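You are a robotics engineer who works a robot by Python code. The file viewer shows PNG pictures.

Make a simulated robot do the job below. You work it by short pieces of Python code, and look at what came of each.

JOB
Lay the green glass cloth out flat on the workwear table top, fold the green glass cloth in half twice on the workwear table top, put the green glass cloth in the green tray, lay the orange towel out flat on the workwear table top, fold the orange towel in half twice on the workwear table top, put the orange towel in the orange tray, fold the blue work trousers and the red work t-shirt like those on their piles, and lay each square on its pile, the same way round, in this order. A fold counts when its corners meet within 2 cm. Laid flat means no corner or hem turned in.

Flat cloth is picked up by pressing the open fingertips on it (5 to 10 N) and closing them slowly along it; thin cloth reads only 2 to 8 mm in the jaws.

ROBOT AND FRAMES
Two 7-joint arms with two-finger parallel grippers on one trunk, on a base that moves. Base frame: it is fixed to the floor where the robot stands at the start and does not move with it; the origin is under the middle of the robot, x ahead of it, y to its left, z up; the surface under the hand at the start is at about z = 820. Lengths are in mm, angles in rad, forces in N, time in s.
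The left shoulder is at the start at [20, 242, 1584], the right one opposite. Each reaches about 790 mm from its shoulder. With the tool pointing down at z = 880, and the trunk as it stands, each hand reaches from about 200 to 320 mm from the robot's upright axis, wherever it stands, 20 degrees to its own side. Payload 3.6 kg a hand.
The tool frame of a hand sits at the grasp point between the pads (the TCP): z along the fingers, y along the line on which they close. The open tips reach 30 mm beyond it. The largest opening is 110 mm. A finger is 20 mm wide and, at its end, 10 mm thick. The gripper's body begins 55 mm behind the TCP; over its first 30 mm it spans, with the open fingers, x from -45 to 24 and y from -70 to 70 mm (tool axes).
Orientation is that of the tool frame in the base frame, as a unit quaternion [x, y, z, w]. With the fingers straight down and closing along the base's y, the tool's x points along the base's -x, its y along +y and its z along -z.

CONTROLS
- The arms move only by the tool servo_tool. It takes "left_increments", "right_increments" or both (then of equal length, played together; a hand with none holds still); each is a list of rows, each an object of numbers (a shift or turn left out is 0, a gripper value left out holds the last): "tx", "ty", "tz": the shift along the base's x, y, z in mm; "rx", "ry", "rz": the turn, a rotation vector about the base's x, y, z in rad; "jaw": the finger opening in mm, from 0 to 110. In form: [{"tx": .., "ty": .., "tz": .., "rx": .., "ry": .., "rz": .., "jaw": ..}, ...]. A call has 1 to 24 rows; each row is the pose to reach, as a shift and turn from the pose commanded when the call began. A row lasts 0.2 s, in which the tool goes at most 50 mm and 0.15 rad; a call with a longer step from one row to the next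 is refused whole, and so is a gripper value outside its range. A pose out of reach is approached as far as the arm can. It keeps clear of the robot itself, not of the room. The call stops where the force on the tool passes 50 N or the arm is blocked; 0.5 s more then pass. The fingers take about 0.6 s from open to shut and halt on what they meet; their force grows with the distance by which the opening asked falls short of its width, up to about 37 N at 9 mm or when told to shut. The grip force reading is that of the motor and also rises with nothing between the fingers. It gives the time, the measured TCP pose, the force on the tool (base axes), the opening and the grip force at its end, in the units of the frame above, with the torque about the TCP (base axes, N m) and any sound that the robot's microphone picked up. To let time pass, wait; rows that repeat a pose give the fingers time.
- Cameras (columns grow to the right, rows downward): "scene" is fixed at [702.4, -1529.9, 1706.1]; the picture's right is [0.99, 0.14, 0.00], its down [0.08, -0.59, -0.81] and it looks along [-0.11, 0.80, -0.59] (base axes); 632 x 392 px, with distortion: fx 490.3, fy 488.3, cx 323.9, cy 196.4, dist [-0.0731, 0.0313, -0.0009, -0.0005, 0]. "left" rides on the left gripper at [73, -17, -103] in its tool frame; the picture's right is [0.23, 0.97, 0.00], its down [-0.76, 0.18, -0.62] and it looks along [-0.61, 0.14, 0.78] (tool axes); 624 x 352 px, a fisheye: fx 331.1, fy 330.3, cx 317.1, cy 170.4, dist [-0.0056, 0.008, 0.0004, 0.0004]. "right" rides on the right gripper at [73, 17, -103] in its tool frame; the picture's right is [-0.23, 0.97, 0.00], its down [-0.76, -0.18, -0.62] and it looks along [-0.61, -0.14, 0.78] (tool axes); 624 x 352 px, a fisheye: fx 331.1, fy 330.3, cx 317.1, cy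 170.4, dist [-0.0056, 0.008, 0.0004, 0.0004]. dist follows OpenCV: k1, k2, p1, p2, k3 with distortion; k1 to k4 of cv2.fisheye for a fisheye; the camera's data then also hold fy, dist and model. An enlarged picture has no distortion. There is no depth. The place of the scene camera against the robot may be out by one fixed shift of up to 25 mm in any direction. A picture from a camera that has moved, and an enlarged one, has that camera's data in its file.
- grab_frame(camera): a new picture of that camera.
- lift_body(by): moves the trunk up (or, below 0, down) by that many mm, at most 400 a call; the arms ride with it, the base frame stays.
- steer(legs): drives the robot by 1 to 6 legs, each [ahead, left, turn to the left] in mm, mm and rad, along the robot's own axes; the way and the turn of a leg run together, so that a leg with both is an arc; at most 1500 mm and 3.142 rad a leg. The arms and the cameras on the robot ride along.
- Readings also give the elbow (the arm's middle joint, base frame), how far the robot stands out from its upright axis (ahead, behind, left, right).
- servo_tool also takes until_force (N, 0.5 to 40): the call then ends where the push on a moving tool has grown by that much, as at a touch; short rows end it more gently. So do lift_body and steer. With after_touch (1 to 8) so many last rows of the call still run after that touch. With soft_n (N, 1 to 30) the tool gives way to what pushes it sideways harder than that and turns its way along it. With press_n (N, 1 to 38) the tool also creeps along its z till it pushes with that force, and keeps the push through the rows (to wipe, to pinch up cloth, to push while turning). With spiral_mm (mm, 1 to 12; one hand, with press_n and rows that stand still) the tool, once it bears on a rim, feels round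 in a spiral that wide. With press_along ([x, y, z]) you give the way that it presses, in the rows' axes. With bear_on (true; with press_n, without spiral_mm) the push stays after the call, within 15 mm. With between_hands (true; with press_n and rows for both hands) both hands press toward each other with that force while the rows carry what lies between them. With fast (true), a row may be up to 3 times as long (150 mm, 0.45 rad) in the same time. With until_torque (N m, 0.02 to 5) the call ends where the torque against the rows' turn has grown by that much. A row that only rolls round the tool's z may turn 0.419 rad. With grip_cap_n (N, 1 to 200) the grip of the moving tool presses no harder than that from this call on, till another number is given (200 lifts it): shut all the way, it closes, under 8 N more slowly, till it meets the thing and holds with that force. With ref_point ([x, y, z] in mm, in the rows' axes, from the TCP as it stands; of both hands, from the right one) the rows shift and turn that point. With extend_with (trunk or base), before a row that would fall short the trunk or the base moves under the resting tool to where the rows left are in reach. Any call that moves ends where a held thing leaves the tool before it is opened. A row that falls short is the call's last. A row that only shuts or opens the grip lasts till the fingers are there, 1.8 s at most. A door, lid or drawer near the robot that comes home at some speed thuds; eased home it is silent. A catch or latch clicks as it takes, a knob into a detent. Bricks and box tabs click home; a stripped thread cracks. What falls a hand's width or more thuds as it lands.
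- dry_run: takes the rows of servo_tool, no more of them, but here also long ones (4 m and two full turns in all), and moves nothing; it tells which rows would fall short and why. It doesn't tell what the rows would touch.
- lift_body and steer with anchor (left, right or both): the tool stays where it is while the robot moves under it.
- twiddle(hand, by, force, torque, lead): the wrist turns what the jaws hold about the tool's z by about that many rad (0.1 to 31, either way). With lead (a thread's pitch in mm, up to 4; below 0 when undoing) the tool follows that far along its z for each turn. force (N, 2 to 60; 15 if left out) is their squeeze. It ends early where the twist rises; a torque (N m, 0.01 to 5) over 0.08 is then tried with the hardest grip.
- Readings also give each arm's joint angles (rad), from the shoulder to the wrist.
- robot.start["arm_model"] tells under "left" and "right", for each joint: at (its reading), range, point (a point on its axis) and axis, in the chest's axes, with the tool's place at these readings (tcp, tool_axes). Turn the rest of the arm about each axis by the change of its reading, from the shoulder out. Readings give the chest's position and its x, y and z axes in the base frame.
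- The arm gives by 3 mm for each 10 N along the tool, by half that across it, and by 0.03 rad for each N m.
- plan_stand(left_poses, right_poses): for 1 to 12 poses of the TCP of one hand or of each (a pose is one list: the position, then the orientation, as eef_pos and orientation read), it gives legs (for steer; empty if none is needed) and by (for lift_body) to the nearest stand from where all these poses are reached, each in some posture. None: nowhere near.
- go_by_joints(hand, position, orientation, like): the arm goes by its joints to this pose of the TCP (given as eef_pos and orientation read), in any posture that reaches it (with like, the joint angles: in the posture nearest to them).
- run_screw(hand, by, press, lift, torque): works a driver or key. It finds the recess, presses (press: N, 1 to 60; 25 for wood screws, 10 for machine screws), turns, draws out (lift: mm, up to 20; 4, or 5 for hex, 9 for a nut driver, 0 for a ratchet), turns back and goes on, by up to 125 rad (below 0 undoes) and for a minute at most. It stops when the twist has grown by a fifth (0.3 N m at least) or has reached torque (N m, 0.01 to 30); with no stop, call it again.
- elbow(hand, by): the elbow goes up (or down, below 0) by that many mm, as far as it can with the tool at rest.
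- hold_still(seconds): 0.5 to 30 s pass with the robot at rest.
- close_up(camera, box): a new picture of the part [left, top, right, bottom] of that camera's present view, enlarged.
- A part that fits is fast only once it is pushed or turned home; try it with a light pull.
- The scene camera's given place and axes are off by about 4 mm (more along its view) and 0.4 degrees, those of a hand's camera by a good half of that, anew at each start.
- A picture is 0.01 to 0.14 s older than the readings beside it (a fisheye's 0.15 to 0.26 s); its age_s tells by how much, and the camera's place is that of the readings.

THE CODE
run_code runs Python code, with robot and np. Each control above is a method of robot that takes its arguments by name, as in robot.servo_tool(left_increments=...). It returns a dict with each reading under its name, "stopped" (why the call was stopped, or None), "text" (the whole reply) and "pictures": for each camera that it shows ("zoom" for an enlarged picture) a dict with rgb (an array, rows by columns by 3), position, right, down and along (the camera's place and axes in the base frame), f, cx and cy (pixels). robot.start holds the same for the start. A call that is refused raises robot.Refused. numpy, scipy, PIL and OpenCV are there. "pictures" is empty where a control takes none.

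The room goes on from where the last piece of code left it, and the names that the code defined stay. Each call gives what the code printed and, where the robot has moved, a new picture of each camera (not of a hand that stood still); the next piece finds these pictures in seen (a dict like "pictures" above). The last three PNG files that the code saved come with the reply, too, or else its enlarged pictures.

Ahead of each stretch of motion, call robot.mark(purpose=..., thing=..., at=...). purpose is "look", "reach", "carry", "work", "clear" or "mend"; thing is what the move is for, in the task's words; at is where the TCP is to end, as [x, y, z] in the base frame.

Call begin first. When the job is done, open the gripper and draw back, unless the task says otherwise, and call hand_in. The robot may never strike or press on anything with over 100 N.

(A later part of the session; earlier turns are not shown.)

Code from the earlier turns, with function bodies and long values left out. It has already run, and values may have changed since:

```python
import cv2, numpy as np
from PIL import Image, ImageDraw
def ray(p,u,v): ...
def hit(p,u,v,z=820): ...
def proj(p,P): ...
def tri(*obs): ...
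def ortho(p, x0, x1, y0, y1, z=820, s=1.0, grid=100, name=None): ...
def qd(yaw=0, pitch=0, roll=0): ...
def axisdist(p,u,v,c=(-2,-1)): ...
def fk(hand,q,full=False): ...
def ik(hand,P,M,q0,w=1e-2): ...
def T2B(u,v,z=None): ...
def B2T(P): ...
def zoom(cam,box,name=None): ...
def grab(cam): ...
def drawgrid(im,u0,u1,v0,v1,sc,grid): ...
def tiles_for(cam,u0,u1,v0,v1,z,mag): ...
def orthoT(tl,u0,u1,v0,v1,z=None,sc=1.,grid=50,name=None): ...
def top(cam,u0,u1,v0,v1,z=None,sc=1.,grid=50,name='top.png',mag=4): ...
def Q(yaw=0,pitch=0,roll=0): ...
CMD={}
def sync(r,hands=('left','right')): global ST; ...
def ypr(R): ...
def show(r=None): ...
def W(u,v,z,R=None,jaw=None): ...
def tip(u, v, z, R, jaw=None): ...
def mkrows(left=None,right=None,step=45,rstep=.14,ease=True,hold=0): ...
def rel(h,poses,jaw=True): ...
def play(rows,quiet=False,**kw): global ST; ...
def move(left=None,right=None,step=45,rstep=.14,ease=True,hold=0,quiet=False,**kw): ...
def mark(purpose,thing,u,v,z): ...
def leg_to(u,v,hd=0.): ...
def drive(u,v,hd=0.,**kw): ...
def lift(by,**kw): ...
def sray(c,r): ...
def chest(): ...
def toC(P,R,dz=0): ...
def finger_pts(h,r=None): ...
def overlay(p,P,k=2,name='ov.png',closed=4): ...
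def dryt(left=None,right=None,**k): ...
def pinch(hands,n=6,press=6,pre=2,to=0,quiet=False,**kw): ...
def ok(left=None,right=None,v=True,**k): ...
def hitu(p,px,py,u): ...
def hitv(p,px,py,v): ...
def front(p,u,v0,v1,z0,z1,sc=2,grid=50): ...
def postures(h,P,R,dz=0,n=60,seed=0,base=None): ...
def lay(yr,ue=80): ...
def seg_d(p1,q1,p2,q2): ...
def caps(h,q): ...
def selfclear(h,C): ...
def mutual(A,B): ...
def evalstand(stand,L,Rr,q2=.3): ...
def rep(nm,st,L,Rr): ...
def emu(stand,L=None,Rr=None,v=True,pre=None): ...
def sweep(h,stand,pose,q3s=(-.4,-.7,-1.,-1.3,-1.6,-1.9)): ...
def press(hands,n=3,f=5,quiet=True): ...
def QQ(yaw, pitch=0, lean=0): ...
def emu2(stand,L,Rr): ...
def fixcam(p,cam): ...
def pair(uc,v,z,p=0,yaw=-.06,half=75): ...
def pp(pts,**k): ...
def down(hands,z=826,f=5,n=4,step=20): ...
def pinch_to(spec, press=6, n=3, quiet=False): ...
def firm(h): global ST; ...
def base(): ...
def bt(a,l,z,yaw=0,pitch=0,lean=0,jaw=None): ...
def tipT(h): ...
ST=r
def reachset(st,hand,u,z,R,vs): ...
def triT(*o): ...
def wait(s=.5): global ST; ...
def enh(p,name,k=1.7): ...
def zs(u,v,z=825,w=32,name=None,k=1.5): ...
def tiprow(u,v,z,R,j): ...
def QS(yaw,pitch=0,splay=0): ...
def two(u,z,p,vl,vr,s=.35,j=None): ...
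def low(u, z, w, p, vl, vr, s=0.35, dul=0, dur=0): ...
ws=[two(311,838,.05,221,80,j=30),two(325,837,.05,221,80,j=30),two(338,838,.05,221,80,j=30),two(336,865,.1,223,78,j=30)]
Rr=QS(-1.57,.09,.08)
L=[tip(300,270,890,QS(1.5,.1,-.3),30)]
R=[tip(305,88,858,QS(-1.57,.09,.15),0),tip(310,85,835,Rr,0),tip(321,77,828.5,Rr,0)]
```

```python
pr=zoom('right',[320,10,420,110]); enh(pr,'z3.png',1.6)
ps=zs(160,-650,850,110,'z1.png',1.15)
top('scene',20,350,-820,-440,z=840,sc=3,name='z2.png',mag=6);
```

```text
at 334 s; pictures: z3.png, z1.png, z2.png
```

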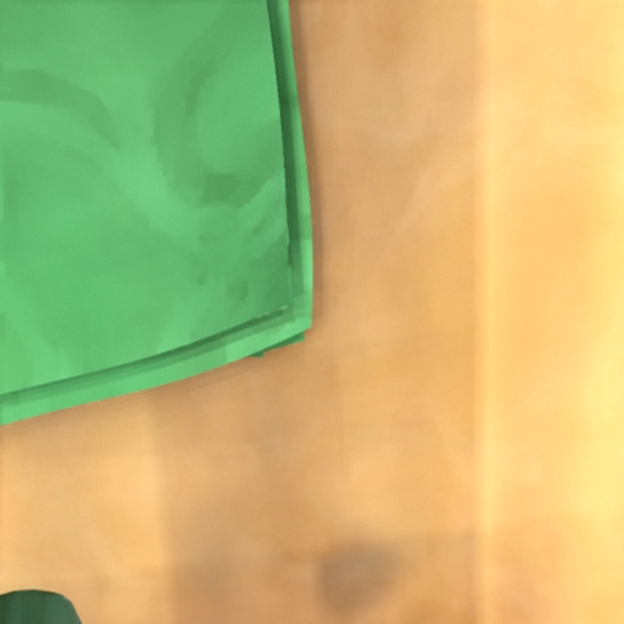

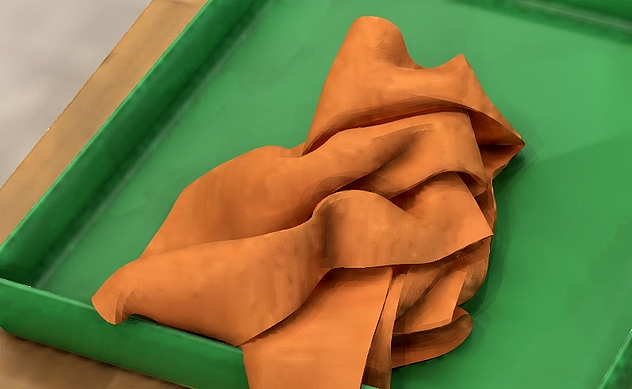

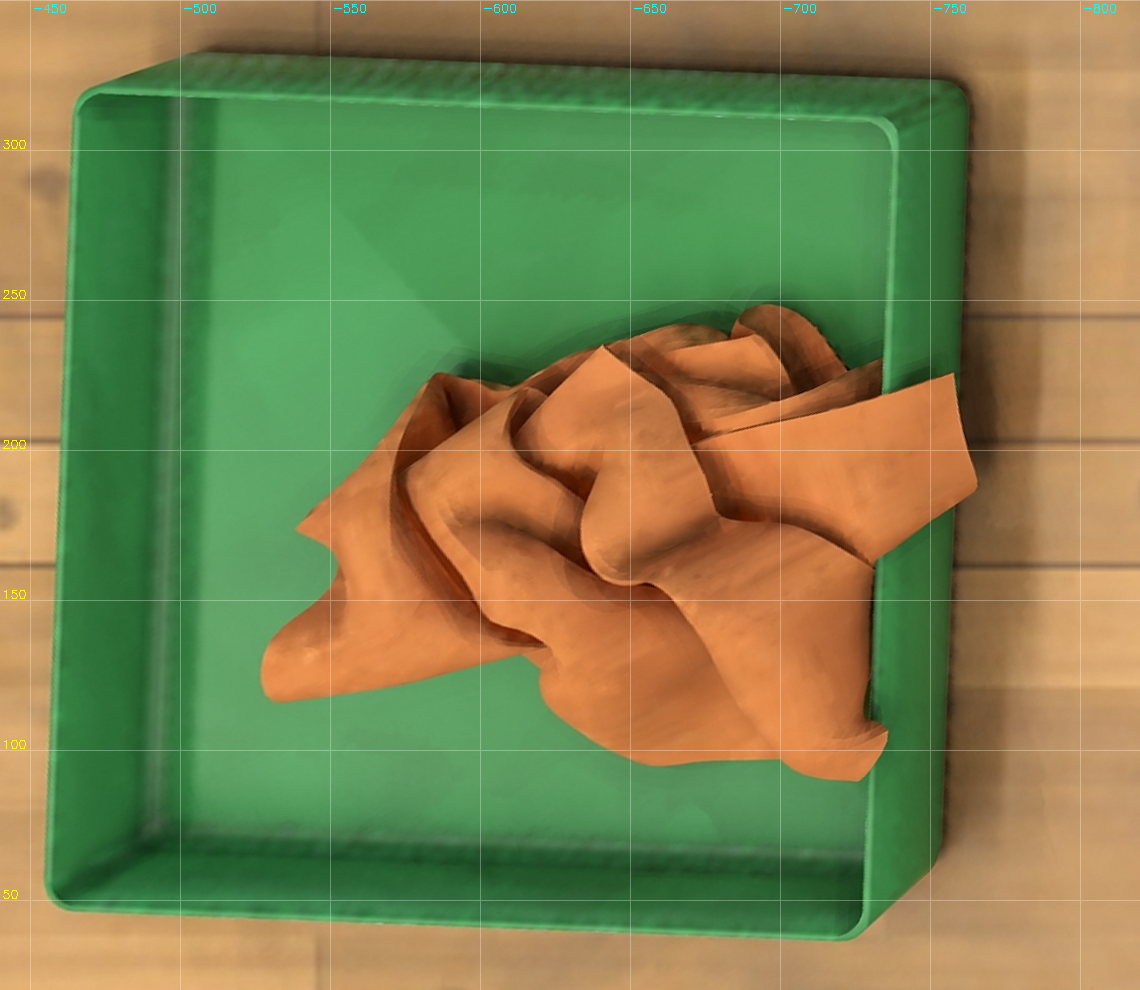

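```python
st=(-205,-570,0,1372)
emu2(st,None,[tip(215,-800,930,QQ(0,0,.6)),tip(212,-752,850,QQ(0,0,.7)),tip(230,-740,1000,QQ(0,.3,.4)),tip(280,-700,1250,QQ(0,.8,.2))])
L=[bt(340,215,960,1.2,.2,0,30)]; R=[bt(460,-150,930,-.8,.05,.3,20),bt(415,-235,935,0,0,.6,45)]
if ok(L,R):
    mark('reach','orange towel',212,-770,875)
    move(L,R,quiet=True)
    drive(-205,-570,0); wait()
    pr=zoom('right',[160,0,460,260]); enh(pr,'z1.png',1.3)
    ps=zs(200,-740,850,70,'z2.png',1.15)
```

```text
(-205, -570, 0, 1372) every row is in reach;
L T [ 135.9 -338.5  989.7] ypr [ 1.22  0.07 -0.19] F [ 0.   1.  -0.1] w 30.5 gf 0.0 elb [-161. -268. 1062.]
R T [ 219.1 -804.1  956.9] ypr [ 0.01 -0.    0.6 ] F [ 0.3 -1.  -1.3] w 44.8 gf 0.0 elb [ -69. -894. 1091.]
base [-196.3 -553.2] 0.013 chest z 1372.5 t 342.7 stopped None
at 343 s; pictures: scene, right, left, z1.png, z2.png
```

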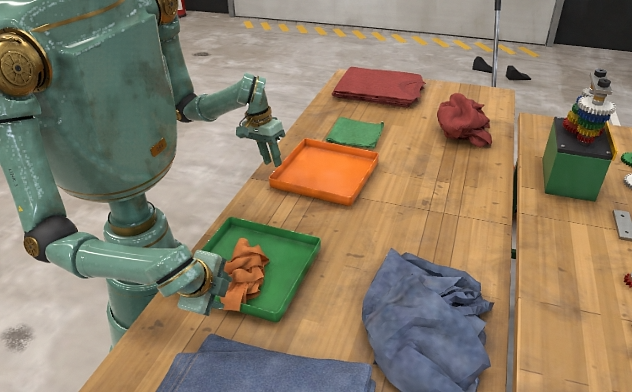

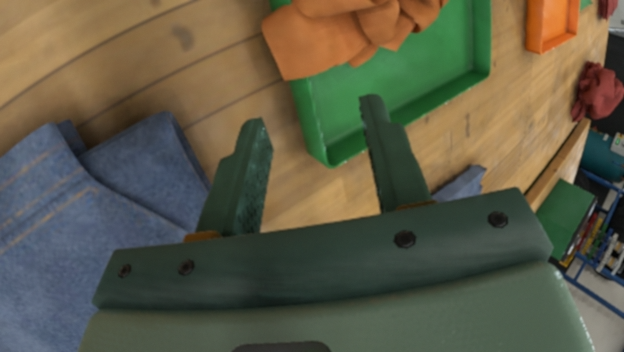

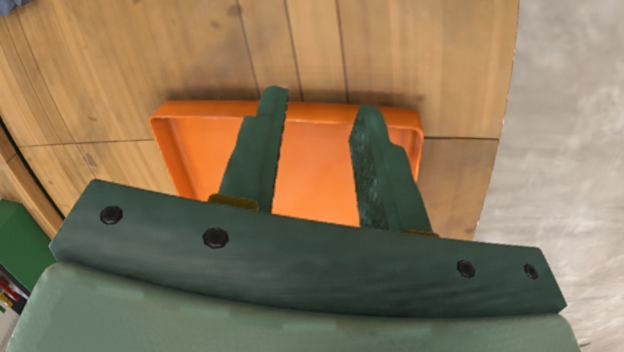

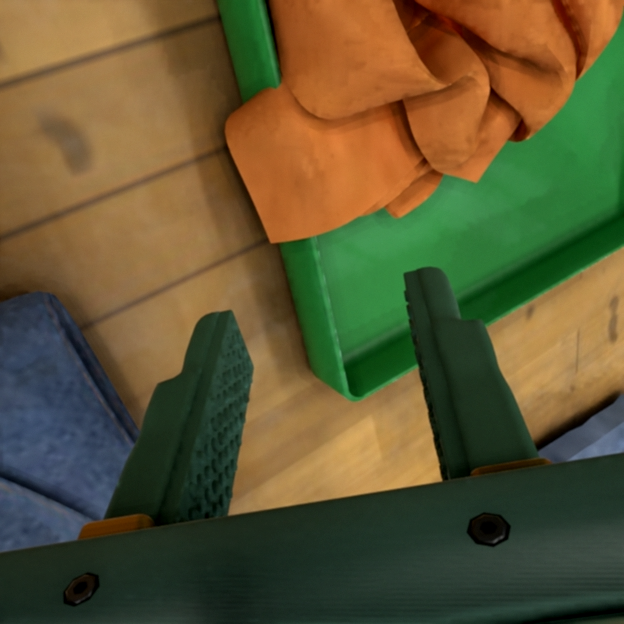

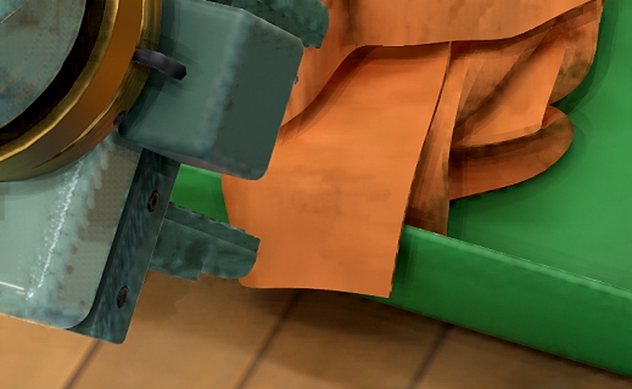

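```python
print('corner',triT((ps,390,297),(pr,271,242)))
print('flap2',triT((ps,240,284),(pr,226,130)))
print('rim',triT((ps,403,225),(pr,316,236)))
top('right',100,620,-1220,-740,z=860,sc=2,name='z1.png',mag=2)
top('scene',100,620,-1220,-740,z=860,sc=2,name='z2.png',mag=3);
```

```text
corner (array([ 228.3, -758.6,  844.3]), array([1.8, 1.8]))
flap2 (array([ 185.2, -759.8,  835.9]), array([2.4, 2.4]))
rim (array([ 227.9, -746.4,  859.1]), array([2.3, 2.3]))
at 343 s; pictures: z1.png, z2.png
```

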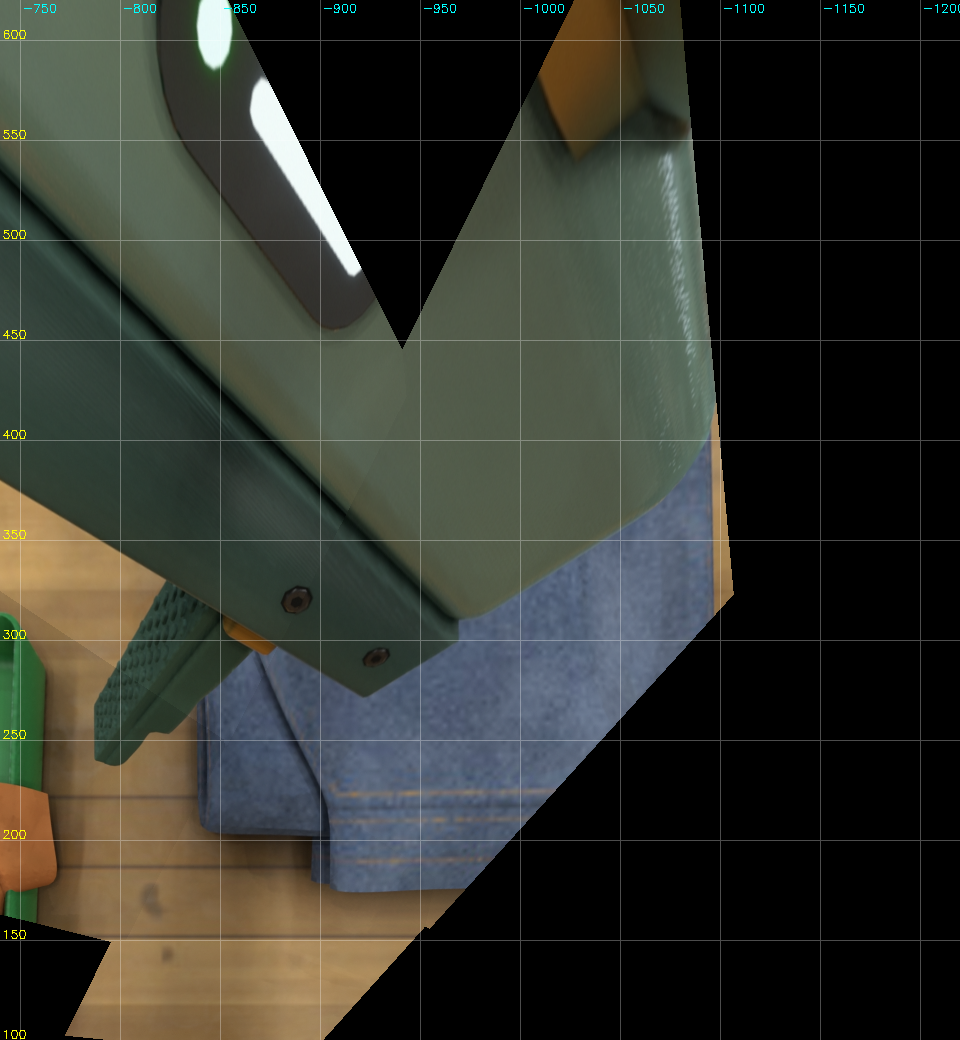

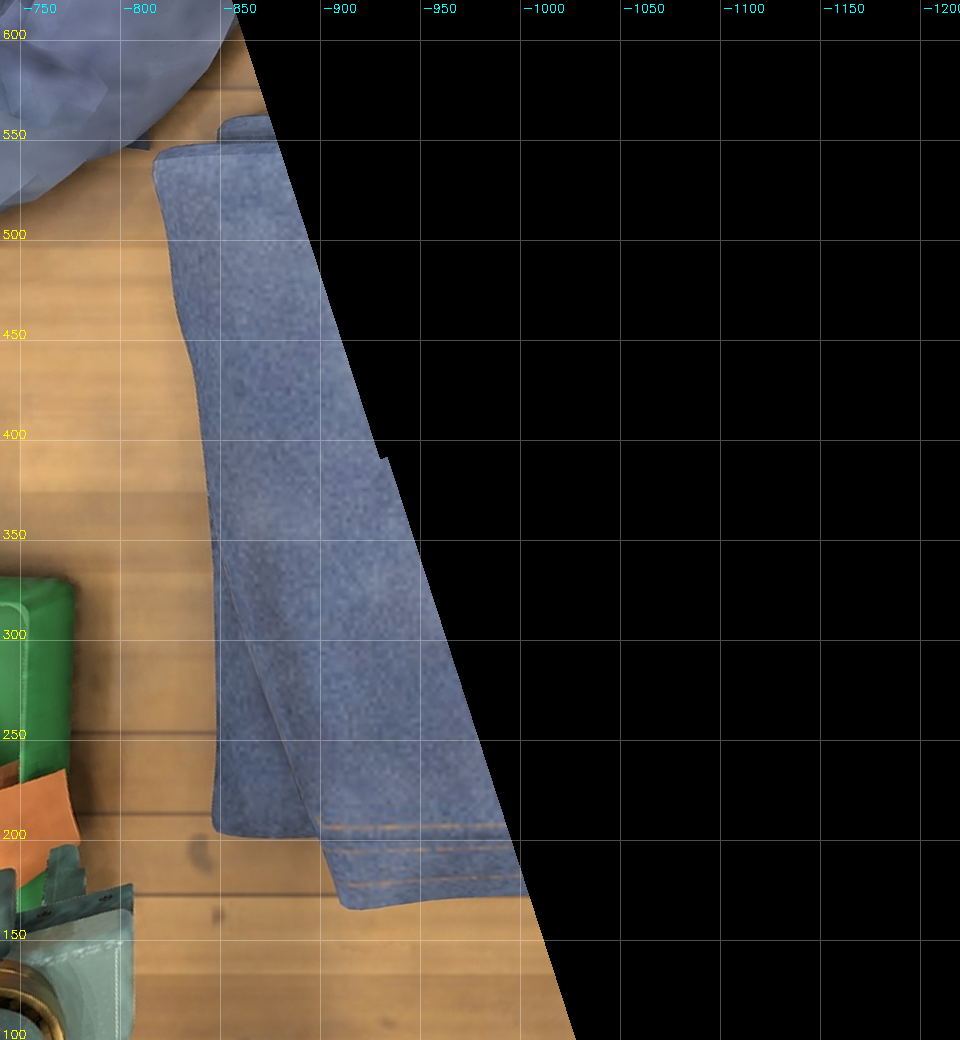

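```python
pr=zoom('right',[310,0,450,110]); enh(pr,'z1.png',1.2)
ps=zs(195,-660,860,50,'z2.png',1.15)
pl=zoom('left',[150,0,624,120]); enh(pl,'z3.png',1.2)
```

```text
at 343 s; pictures: z1.png, z2.png, z3.png
```

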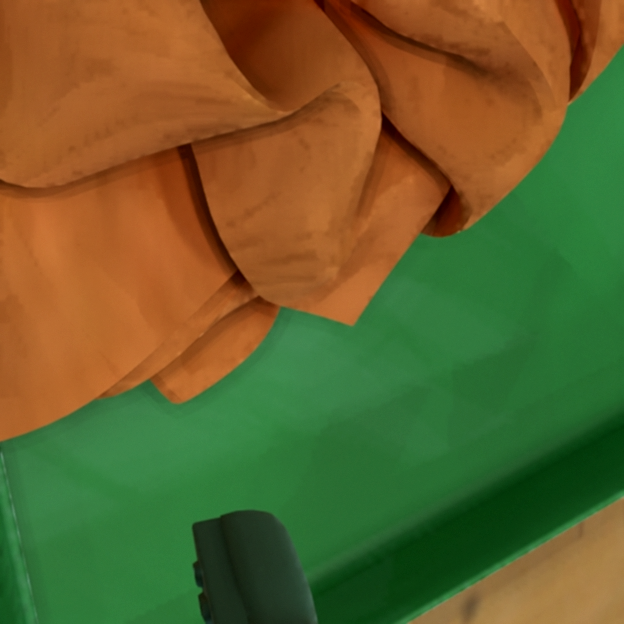

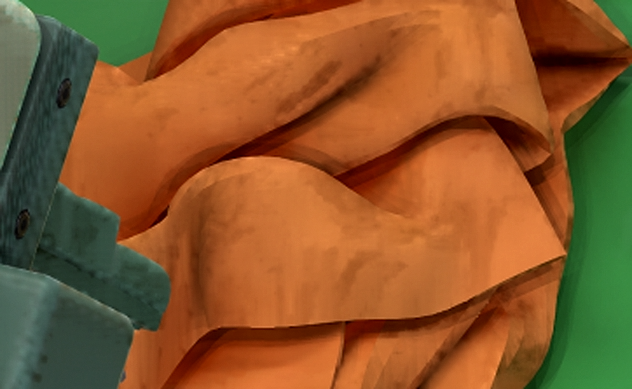

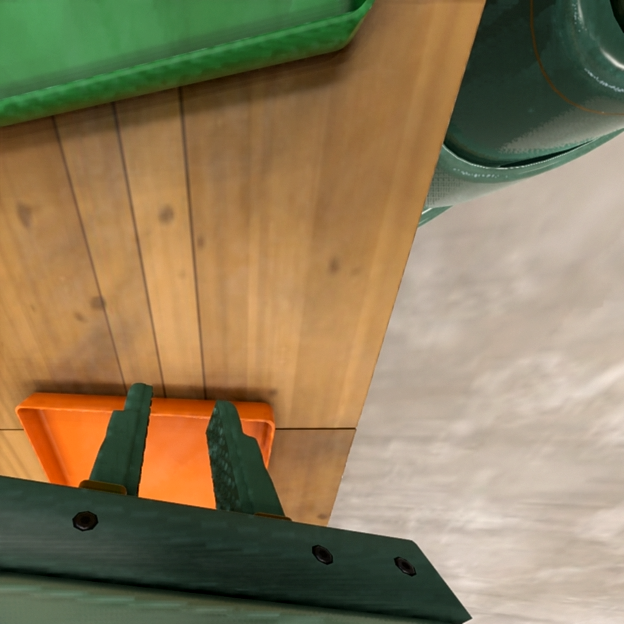

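```python
print('a',triT((ps,564,256),(pr,353,325)))
print('a-left edge',triT((ps,485,118),(pr,447,185)))
print('bump',triT((ps,245,160),(pr,350,88)))
print('bump2',triT((ps,290,165),(pr,378,110)))
print('edge knee',triT((ps,215,328),(pr,192,148)))
print('edge mid',triT((ps,420,318),(pr,262,295)))
```

```text
a (array([ 241.7, -653.3,  854.6]), array([1., 1.]))
a-left edge (array([ 218.2, -635.9,  866.7]), array([0.1, 0.1]))
bump (array([ 189.3, -677.2,  884.4]), array([0.9, 0.9]))
bump2 (array([ 195.2, -670.3,  881. ]), array([1., 1.]))
edge knee (array([ 192.8, -699.9,  866.5]), array([1.5, 1.5]))
edge mid (array([ 224.9, -681. ,  859.5]), array([0.7, 0.7]))
at 343 s; pictures: none, as the robot has not moved
```

```python
Rg=QQ(-1.35,0,0)
R=[tip(198,-720,925,QQ(-.8,0,.25),40),tip(192,-679,900,Rg,40),tip(192,-679,866,Rg,40)]
if ok(None,R):
    mark('reach','orange towel',192,-679,896)
    move(None,R,step=35,quiet=True)
    play({'right':[(CMD['right'][0],Rg,0.)]},grip_cap_n=14)
    mark('carry','orange towel',270,-650,1250)
    R=[tip(196,-676,930,QQ(-1.35,.05,0)),tip(225,-665,1050,QQ(-1.3,.4,0)),tip(275,-650,1230,QQ(-1.3,.8,0))]
    if ST['right_grip_width']>1.5 and ok(None,R): move(None,R,step=40,hold=1)
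```

```text
L T [ 134.7 -338.1  988.5] ypr [ 1.22  0.07 -0.19] F [ 0.2 -0.3  0.2] w 30.5 gf 0.0 elb [-161. -268. 1062.]
R T [ 190.9 -678.6  896. ] ypr [-1.35  0.   -0.  ] F [ 0.2  0.6 -0.7] w 3.6 gf 16.2 elb [ -78. -785. 1070.]
base [-196.3 -552.9] 0.013 chest z 1372.1 t 348.7 stopped None
  > right joints allow a turn about the tool's z of: [0.524, -5.934]
L T [ 134.8 -338.   988.4] ypr [ 1.22  0.07 -0.19] F [ 0.4 -0.1 -0.4] w 30.5 gf 0.2 elb [-161. -268. 1062.]
R T [ 252.6 -650.  1249.7] ypr [-1.38  0.2   0.78] F [ 0.4  0.1 -1.9] w 3.7 gf 15.6 elb [   6. -711. 1122.]
base [-196.3 -552.9] 0.013 chest z 1372.2 t 351.3 stopped None
  > right joints allow a turn about the tool's z of: [0.0, -5.934]
at 352 s; pictures: scene, right
```

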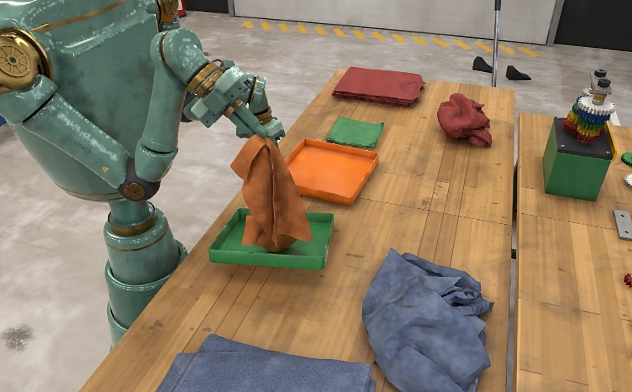

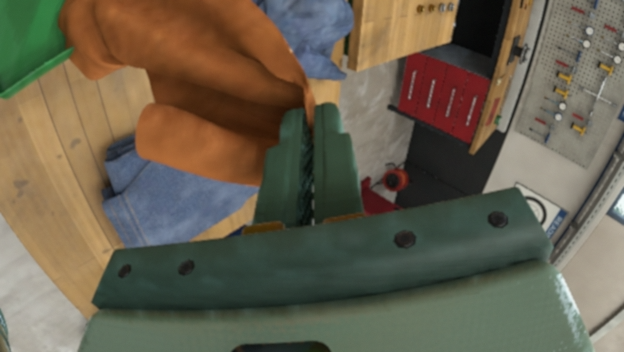

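```python
ps=zs(200,-680,930,170,'z1.png',1.1)
ps2=zs(215,-720,920,70,'z2.png',1.2)
pr=zoom('right',[0,0,200,150]); enh(pr,'z3.png',1.3)
```

```text
at 356 s; pictures: z1.png, z2.png, z3.png
```

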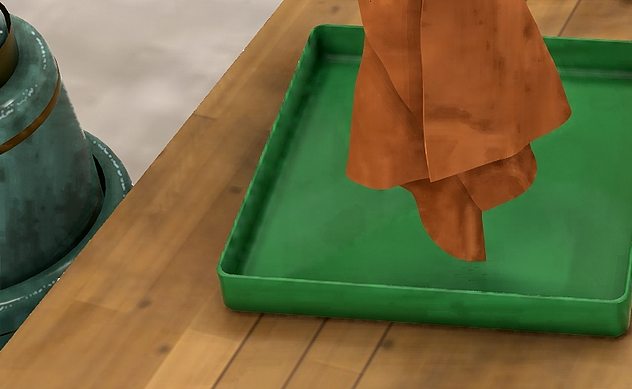

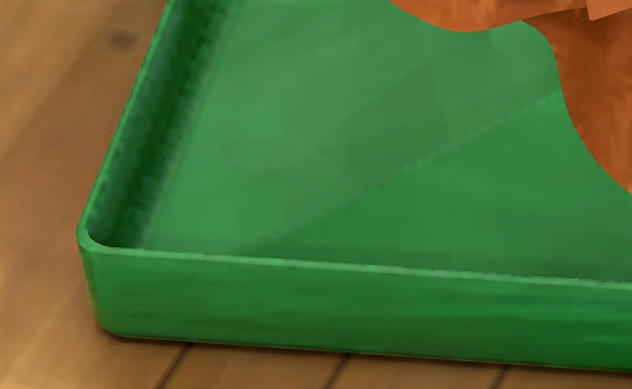

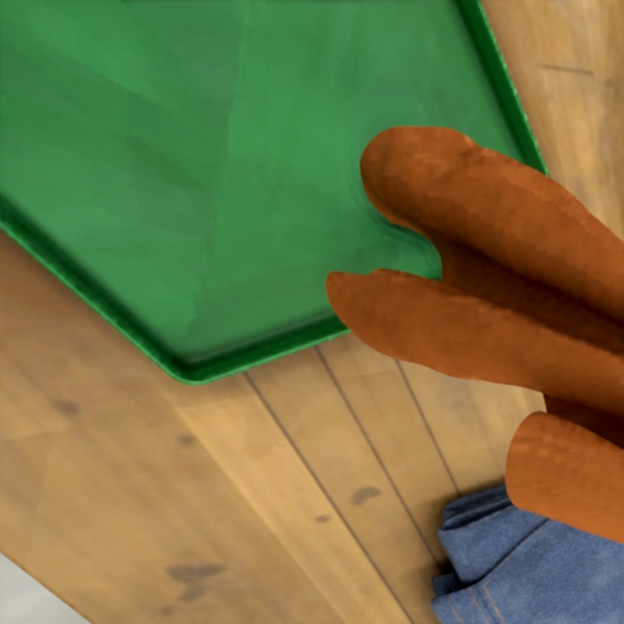

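```python
top('scene',0,420,-820,-400,z=858,sc=2,name='z1.png',mag=4)
p=grab('scene'); Image.fromarray(p['rgb']).resize((1264,784),Image.LANCZOS).save('z2.png')
r=wait(); print(r['text'])
```

```text
time_s: 356.6
left_eef_pos: [389.5, -412.7, 988.5]
left_orientation: [-0.492, 0.865, -0.062, 0.078]
left_force: [0.4, -0.5, -0.3]
left_mean force: [0.41, -0.03, -0.23]
left_wrist_torque: [0.0, -0.03, -0.02]
left_grip_width: 30.5
left_gripper_force: 0.2
left_joint angles: [-0.024, 0.155, -0.208, 2.168, 1.012, -2.41, 2.388]
left_elbow: [110.9, -292.3, 1062.0]
right_eef_pos: [451.0, -740.5, 1250.2]
right_orientation: [0.619, 0.682, 0.206, 0.331]
right_force: [0.0, 0.7, -0.4]
right_mean force: [0.12, -0.16, 0.03]
right_wrist_torque: [0.01, 0.04, -0.04]
right_grip_width: 3.7
right_gripper_force: 15.7
right_joint angles: [0.548, -0.223, -0.414, 2.236, 0.836, -2.756, 2.691]
right_elbow: [197.2, -757.1, 1122.4]
trunk travel left (down, up): [-486.0, 277.0]
robot x, y, heading: [26.0, -566.2, -0.163]
stands out: [481.0, 309.0, 342.0, 306.0]
chest position: [35.8, -567.5, 1372.2]
chest axes: [[0.986, -0.1638, -0.0328], [0.1639, 0.9865, -0.0001], [0.0324, -0.0053, 0.9995]]
at 357 s; pictures: scene, z1.png, z2.png
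```

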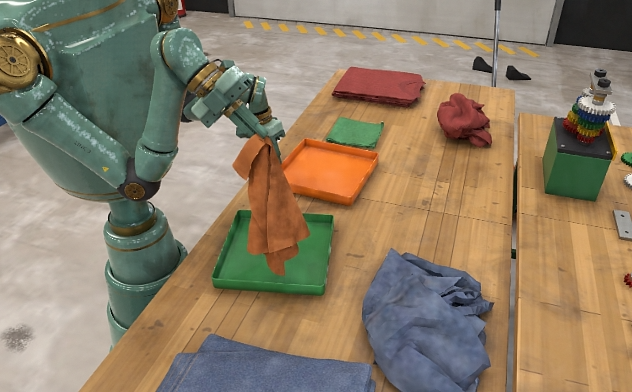

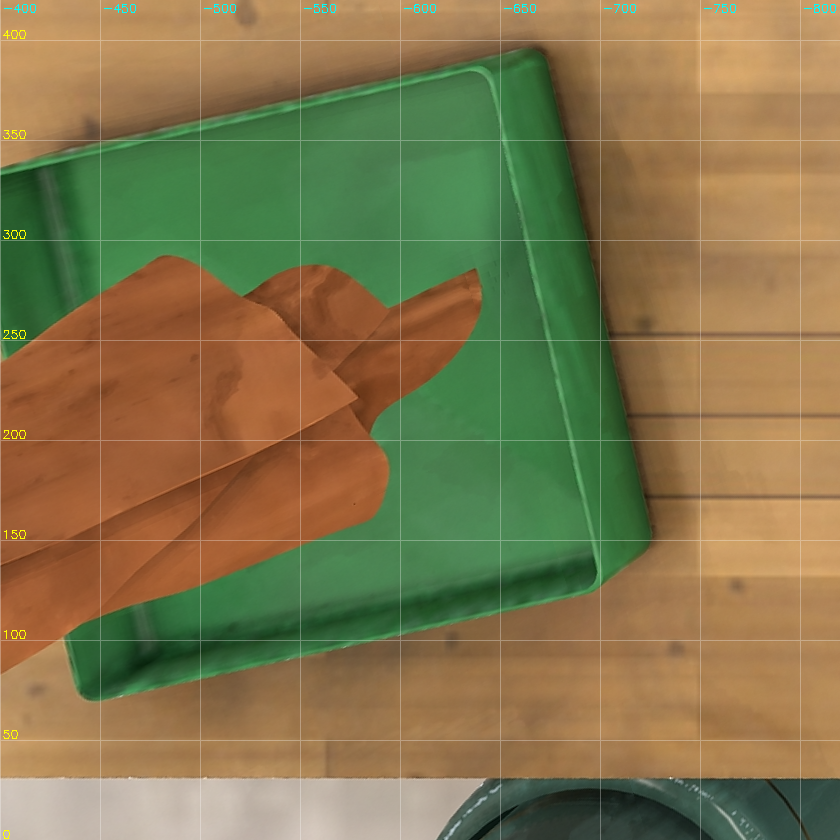

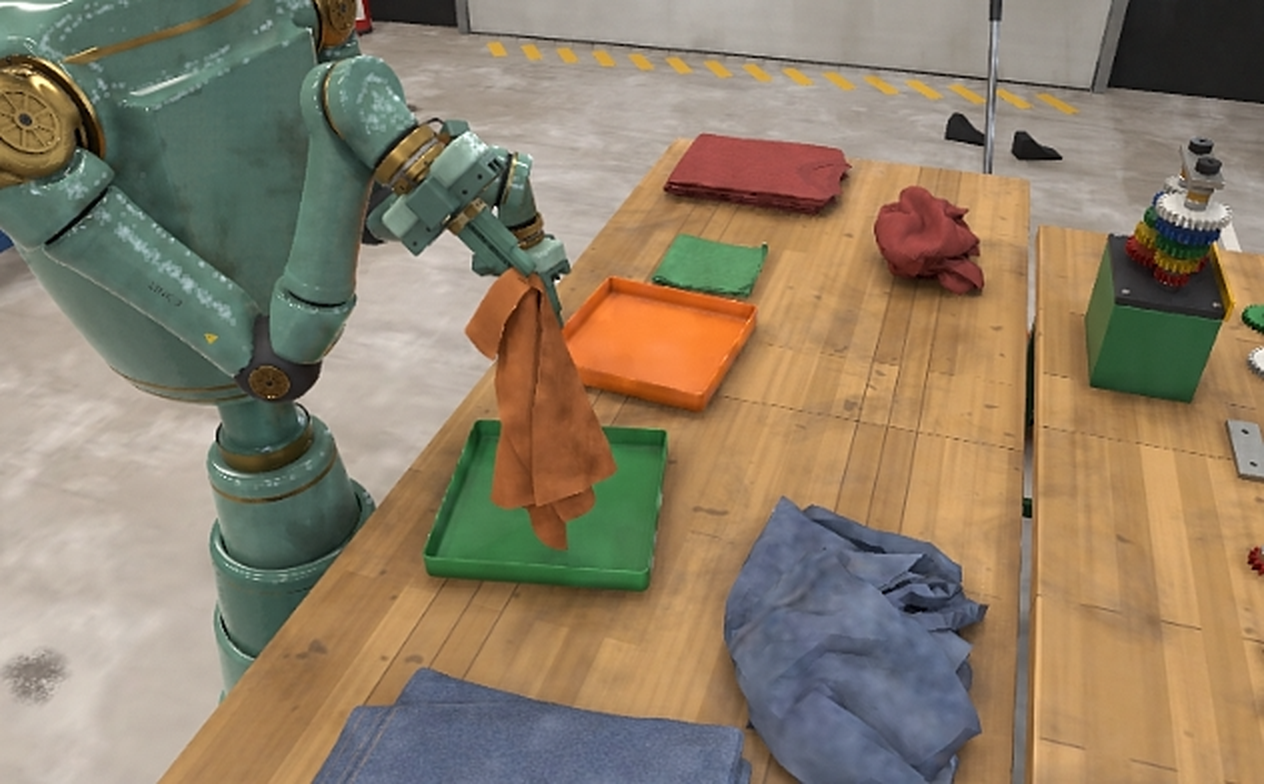

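```python
mark('mend','green tray',200,-408,868)
L=[tip(175,-385,925,QQ(.6,.05,0),34),tip(200,-407,882,Q(.215),34)]
R=[tip(280,-670,1250,QQ(-1.3,.85,0))]
if ok(L,R):
    move(L,R,hold=1)
    top('left',100,320,-500,-330,z=858,sc=4,grid=20,name='z1.png',mag=2)
    top('scene',40,420,-720,-340,z=858,sc=2,name='z2.png',mag=4)
```

```text
L T [ 199.2 -405.   912.6] ypr [0.21 0.   0.01] F [-0.3 -0.4  0. ] w 33.6 gf 0.0 elb [ -54. -264. 1085.]
R T [ 256.2 -669.5 1269.5] ypr [-1.39  0.21  0.83] F [-0.  -0.3  0.4] w 3.7 gf 16.0 elb [  14. -711. 1129.]
base [-196.3 -552.9] 0.013 chest z 1372.4 t 358.8 stopped None
  > left joints allow a turn about the tool's z of: [4.712, -1.571] | right joints allow a turn about the tool's z of: [0.0, -5.76]
at 359 s; pictures: scene, right, left, z1.png, z2.png
```

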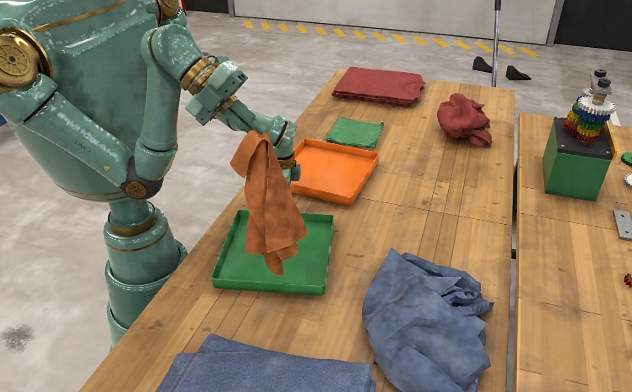

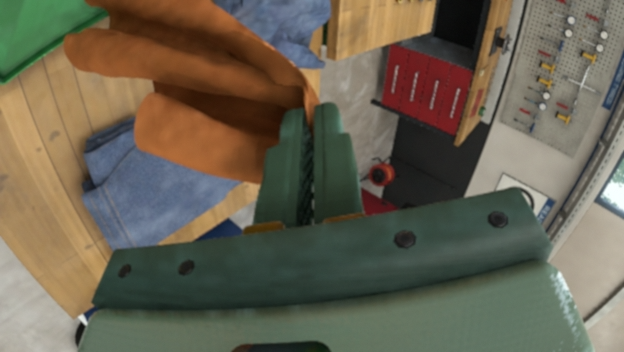

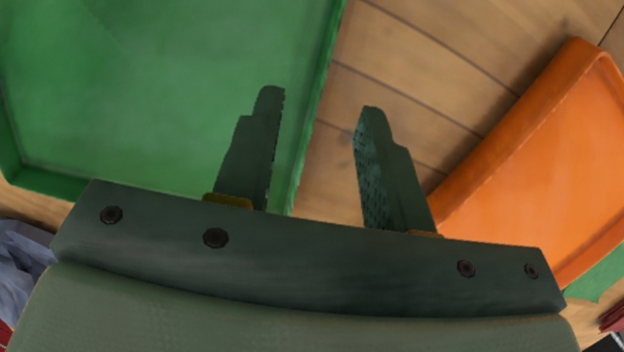

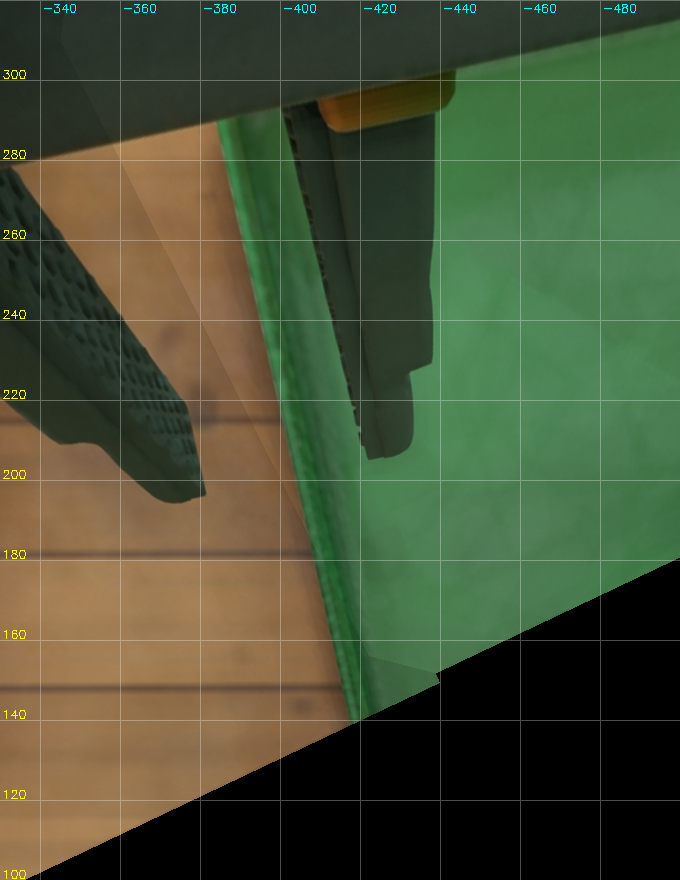

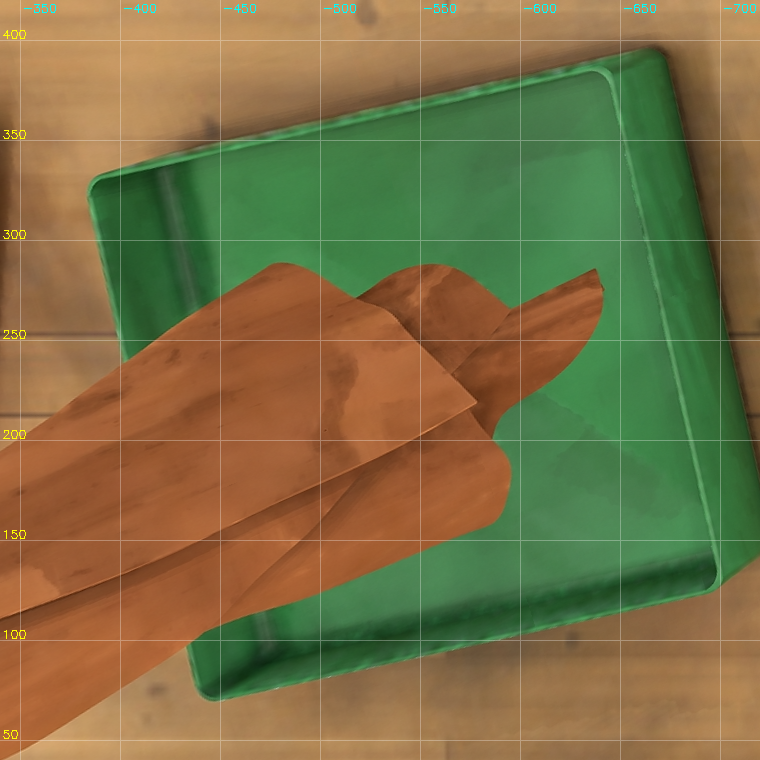

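```python
move([tip(200,-407,838,Q(.215),30)],None,step=22,quiet=True)
play({'left':[(CMD['left'][0],CMD['left'][1],0.)]},grip_cap_n=20)
if ST['left_grip_width']>1:
    move([tip(195,-480,838.5,Q(-.04))],None,step=18,rstep=.06)
    play({'left':[(CMD['left'][0],CMD['left'][1],22.)]},quiet=True)
    mark('clear','green tray',170,-400,960)
    move([tip(195,-480,875,Q(-.04),24),tip(170,-330,940,QQ(.8,.2,0),30)],None,hold=1)
    top('scene',0,400,-800,-400,z=858,sc=2,name='z1.png',mag=4)
    ps=zs(270,-660,1050,150,'z2.png',1.1)
```

```text
L T [ 200.9 -405.9  867.8] ypr [ 0.21 -0.    0.  ] F [-0.9  0.4  0.2] w 2.3 gf 33.5 elb [ -52. -263. 1087.]
R T [ 256.2 -669.5 1269.5] ypr [-1.39  0.21  0.83] F [-0.  -1.  -0.8] w 3.7 gf 15.4 elb [  14. -711. 1129.]
base [-196.3 -552.9] 0.013 chest z 1372.4 t 362.1 stopped None
  > left joints allow a turn about the tool's z of: [4.538, -1.745]
L T [ 193.2 -478.6  868.2] ypr [-0.04 -0.    0.  ] F [-0.2  0.4  0.1] w 2.7 gf 18.8 elb [ -34. -306. 1090.]
R T [ 256.4 -669.4 1269.4] ypr [-1.39  0.21  0.83] F [ 0.2  0.2 -0.2] w 3.7 gf 15.8 elb [  14. -711. 1129.]
base [-196.3 -552.9] 0.013 chest z 1372.4 t 364.1 stopped None
  > left joints allow a turn about the tool's z of: [4.538, -1.396]
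L T [ 161.  -328.5  969.3] ypr [ 0.81  0.14 -0.14] F [0.6 0.3 0.8] w 29.7 gf 0.1 elb [-136. -234. 1069.]
R T [ 256.2 -669.4 1269.5] ypr [-1.39  0.21  0.83] F [ 0.3  0.2 -0.4] w 3.7 gf 15.8 elb [  12. -711. 1131.]
base [-196.2 -553. ] 0.013 chest z 1372.1 t 367.0 stopped None
  > left joints allow a turn about the tool's z of: [5.411, -1.047]
at 367 s; pictures: scene, left, z1.png, z2.png
```

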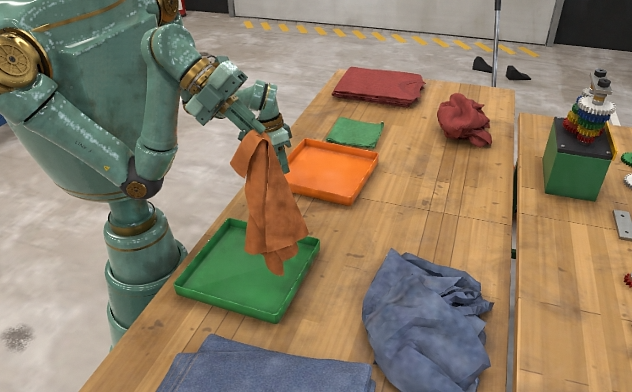

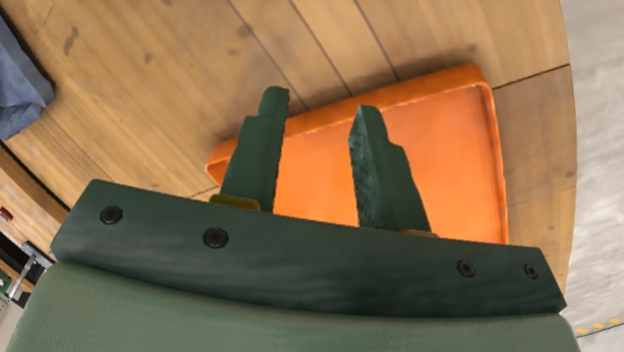

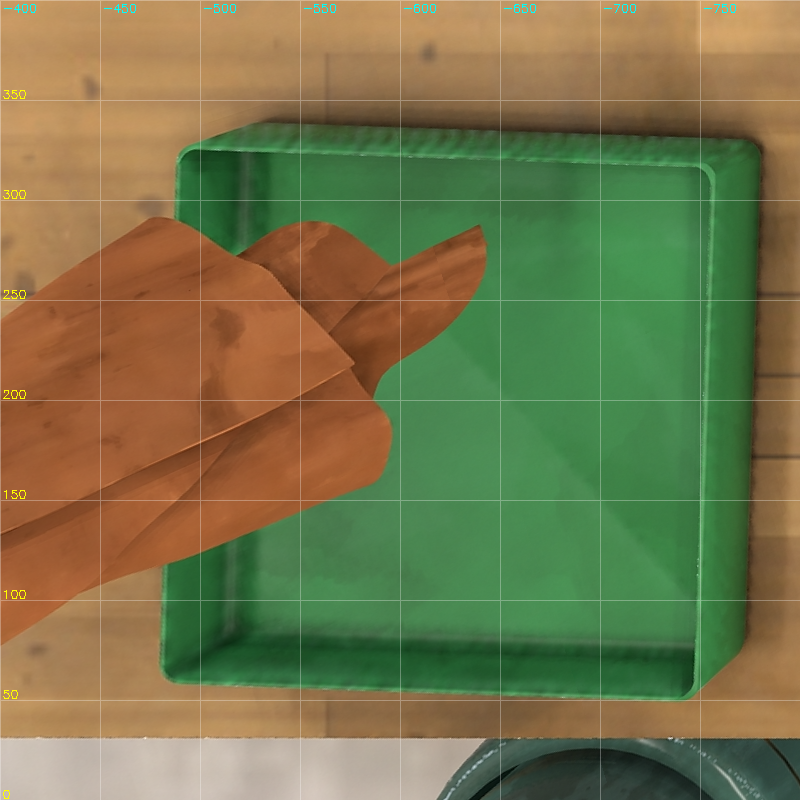

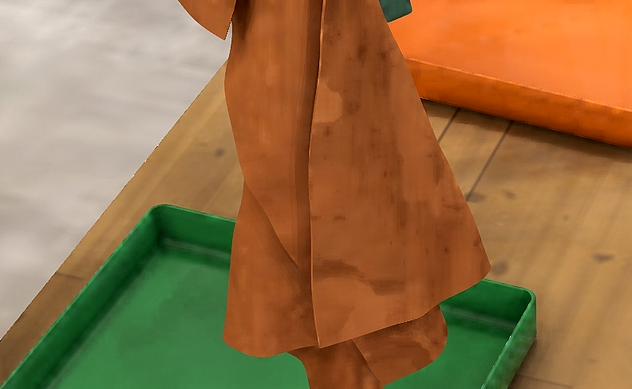

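```python
ps=zs(260,-670,1170,110,'z1.png',1.15)
pr=zoom('right',[40,0,400,260]); enh(pr,'z2.png',1.3)
```

```text
at 367 s; pictures: z1.png, z2.png
```

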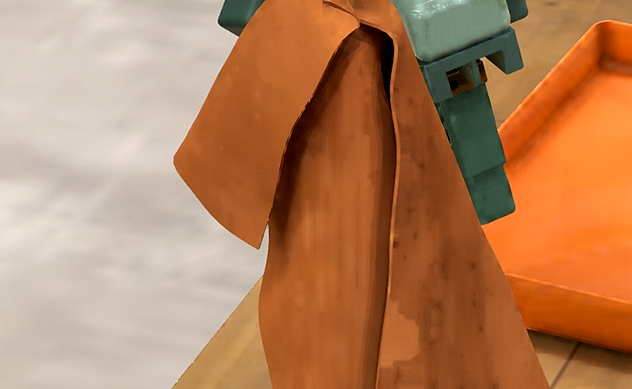

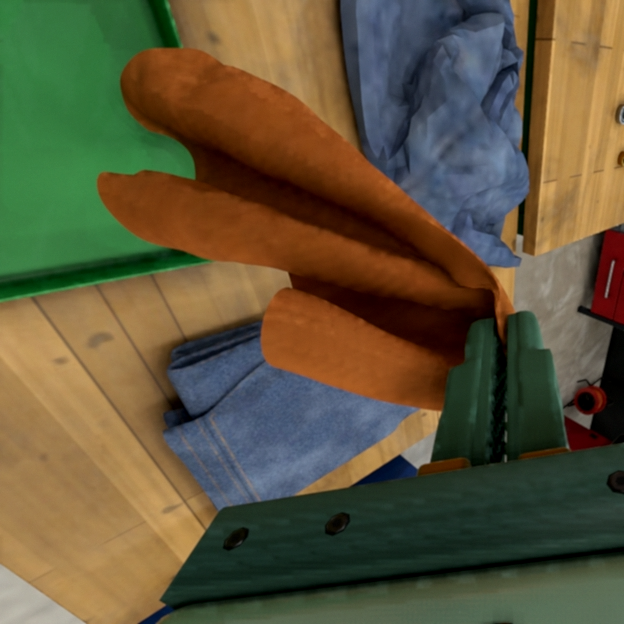

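```python
mark('carry','orange towel',80,-345,860)
bu,bv,hd=base()
drive(-200,-258,0)
R=[tip(400,-378,1225,QQ(-1.3,.85,0)),tip(372,-378,1150,QQ(-1.3,.7,0)),tip(262,-378,1025,QQ(-1.3,.45,0)),tip(165,-376,925,QQ(-1.3,.2,0)),tip(118,-360,868,QQ(-1.3,.05,0)),tip(100,-330,835,QQ(-1.3,0,0))]
if ok(None,R):
    move(None,R[:1],step=40,quiet=True)
    move(None,R[1:],step=36,hold=1)
    top('scene',0,500,-520,-220,z=825,sc=2,name='z1.png',mag=4)
    ps=zs(250,-370,840,130,'z2.png',1.1)
```

```text
L T [161.  -35.7 969.2] ypr [ 0.79  0.14 -0.14] F [-0.1  0.1 -0.9] w 29.7 gf 0.2 elb [-134.   60. 1070.]
R T [ 252.4 -377.6 1269.4] ypr [-1.4   0.21  0.83] F [0.2 0.7 0.2] w 3.7 gf 15.7 elb [  15. -431. 1128.]
base [-200.8 -254.3] -0.007 chest z 1371.1 t 370.7 stopped None
L T [160.8 -37.2 969.8] ypr [ 0.79  0.14 -0.14] F [ 0.3 -0.1  0.2] w 29.7 gf 0.1 elb [-134.   60. 1070.]
R T [  97.6 -328.8  865.2] ypr [-1.3 -0.   0. ] F [ 0.2 -0.9  1.3] w 3.7 gf 16.2 elb [-142. -494. 1059.]
base [-200.9 -254.6] -0.007 chest z 1371.6 t 376.3 stopped None
  > right joints allow a turn about the tool's z of: [0.349, -6.283]
at 376 s; pictures: scene, right, left, z1.png, z2.png
```

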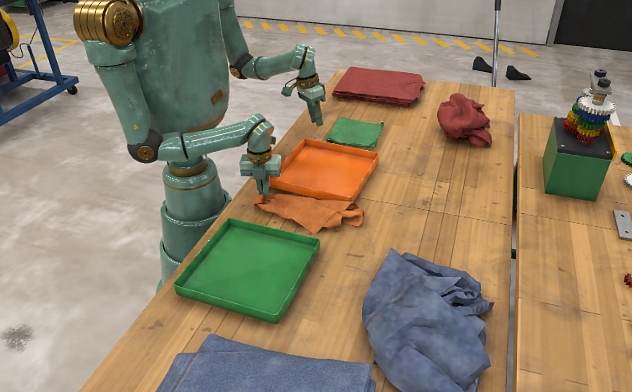

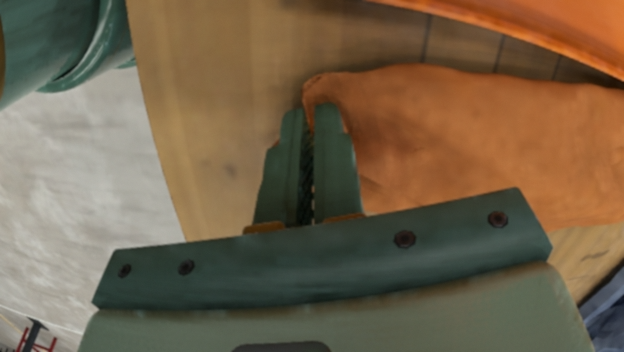

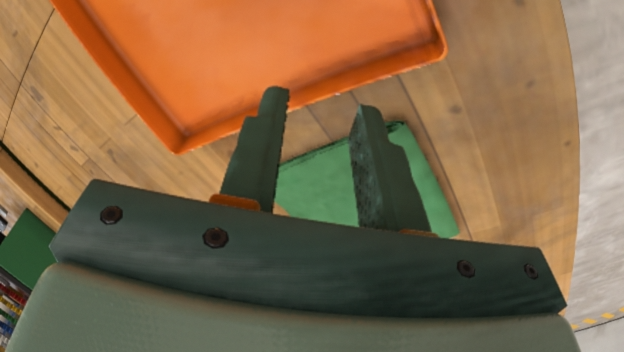

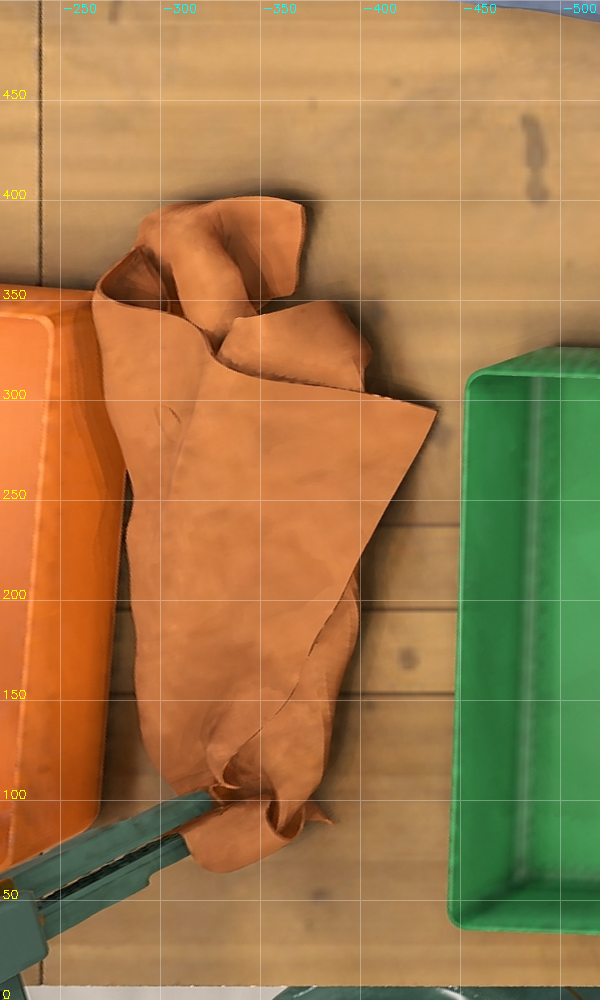

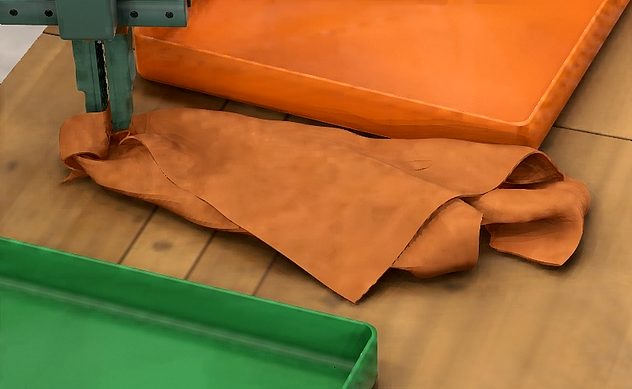

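```python
mark('clear','orange towel',130,-330,930)
play({'right':[(CMD['right'][0],CMD['right'][1],30.)]},quiet=True,grip_cap_n=200)
bu,bv,hd=base()
L=[bt(440,190,935,1.2,.15,-.1,10),bt(480,75,900,1.5,.1,-.33,0)]
R=[tip(100,-330,885,QQ(-1.3,0,0),30),bt(480,-75,900,-1.5,.1,.33,0)]
if ok(L,R):
    move(L,R,step=40,quiet=True,grip_cap_n=200)
    mark('reach','green glass cloth',205,215,855)
    drive(-325,147,0); wait()
    top('scene',80,380,0,300,sc=3,name='z1.png')
    ps=zs(300,90,830,50,'z2.png',1.3)
```

```text
L T [155.7 228.8 929. ] ypr [ 1.49 -0.32 -0.12] F [ 0.4 -0.1 -0.1] w 0.1 gf 29.0 elb [-148.  350. 1100.]
R T [152.7  59.3 930.8] ypr [-1.5  -0.32  0.13] F [ 0.4 -0.6  0.6] w 0.3 gf 26.7 elb [-143.  -80. 1093.]
base [-326.9  148.8] -0.01 chest z 1372.6 t 383.5 stopped None
at 384 s; pictures: scene, right, left, z1.png, z2.png
```

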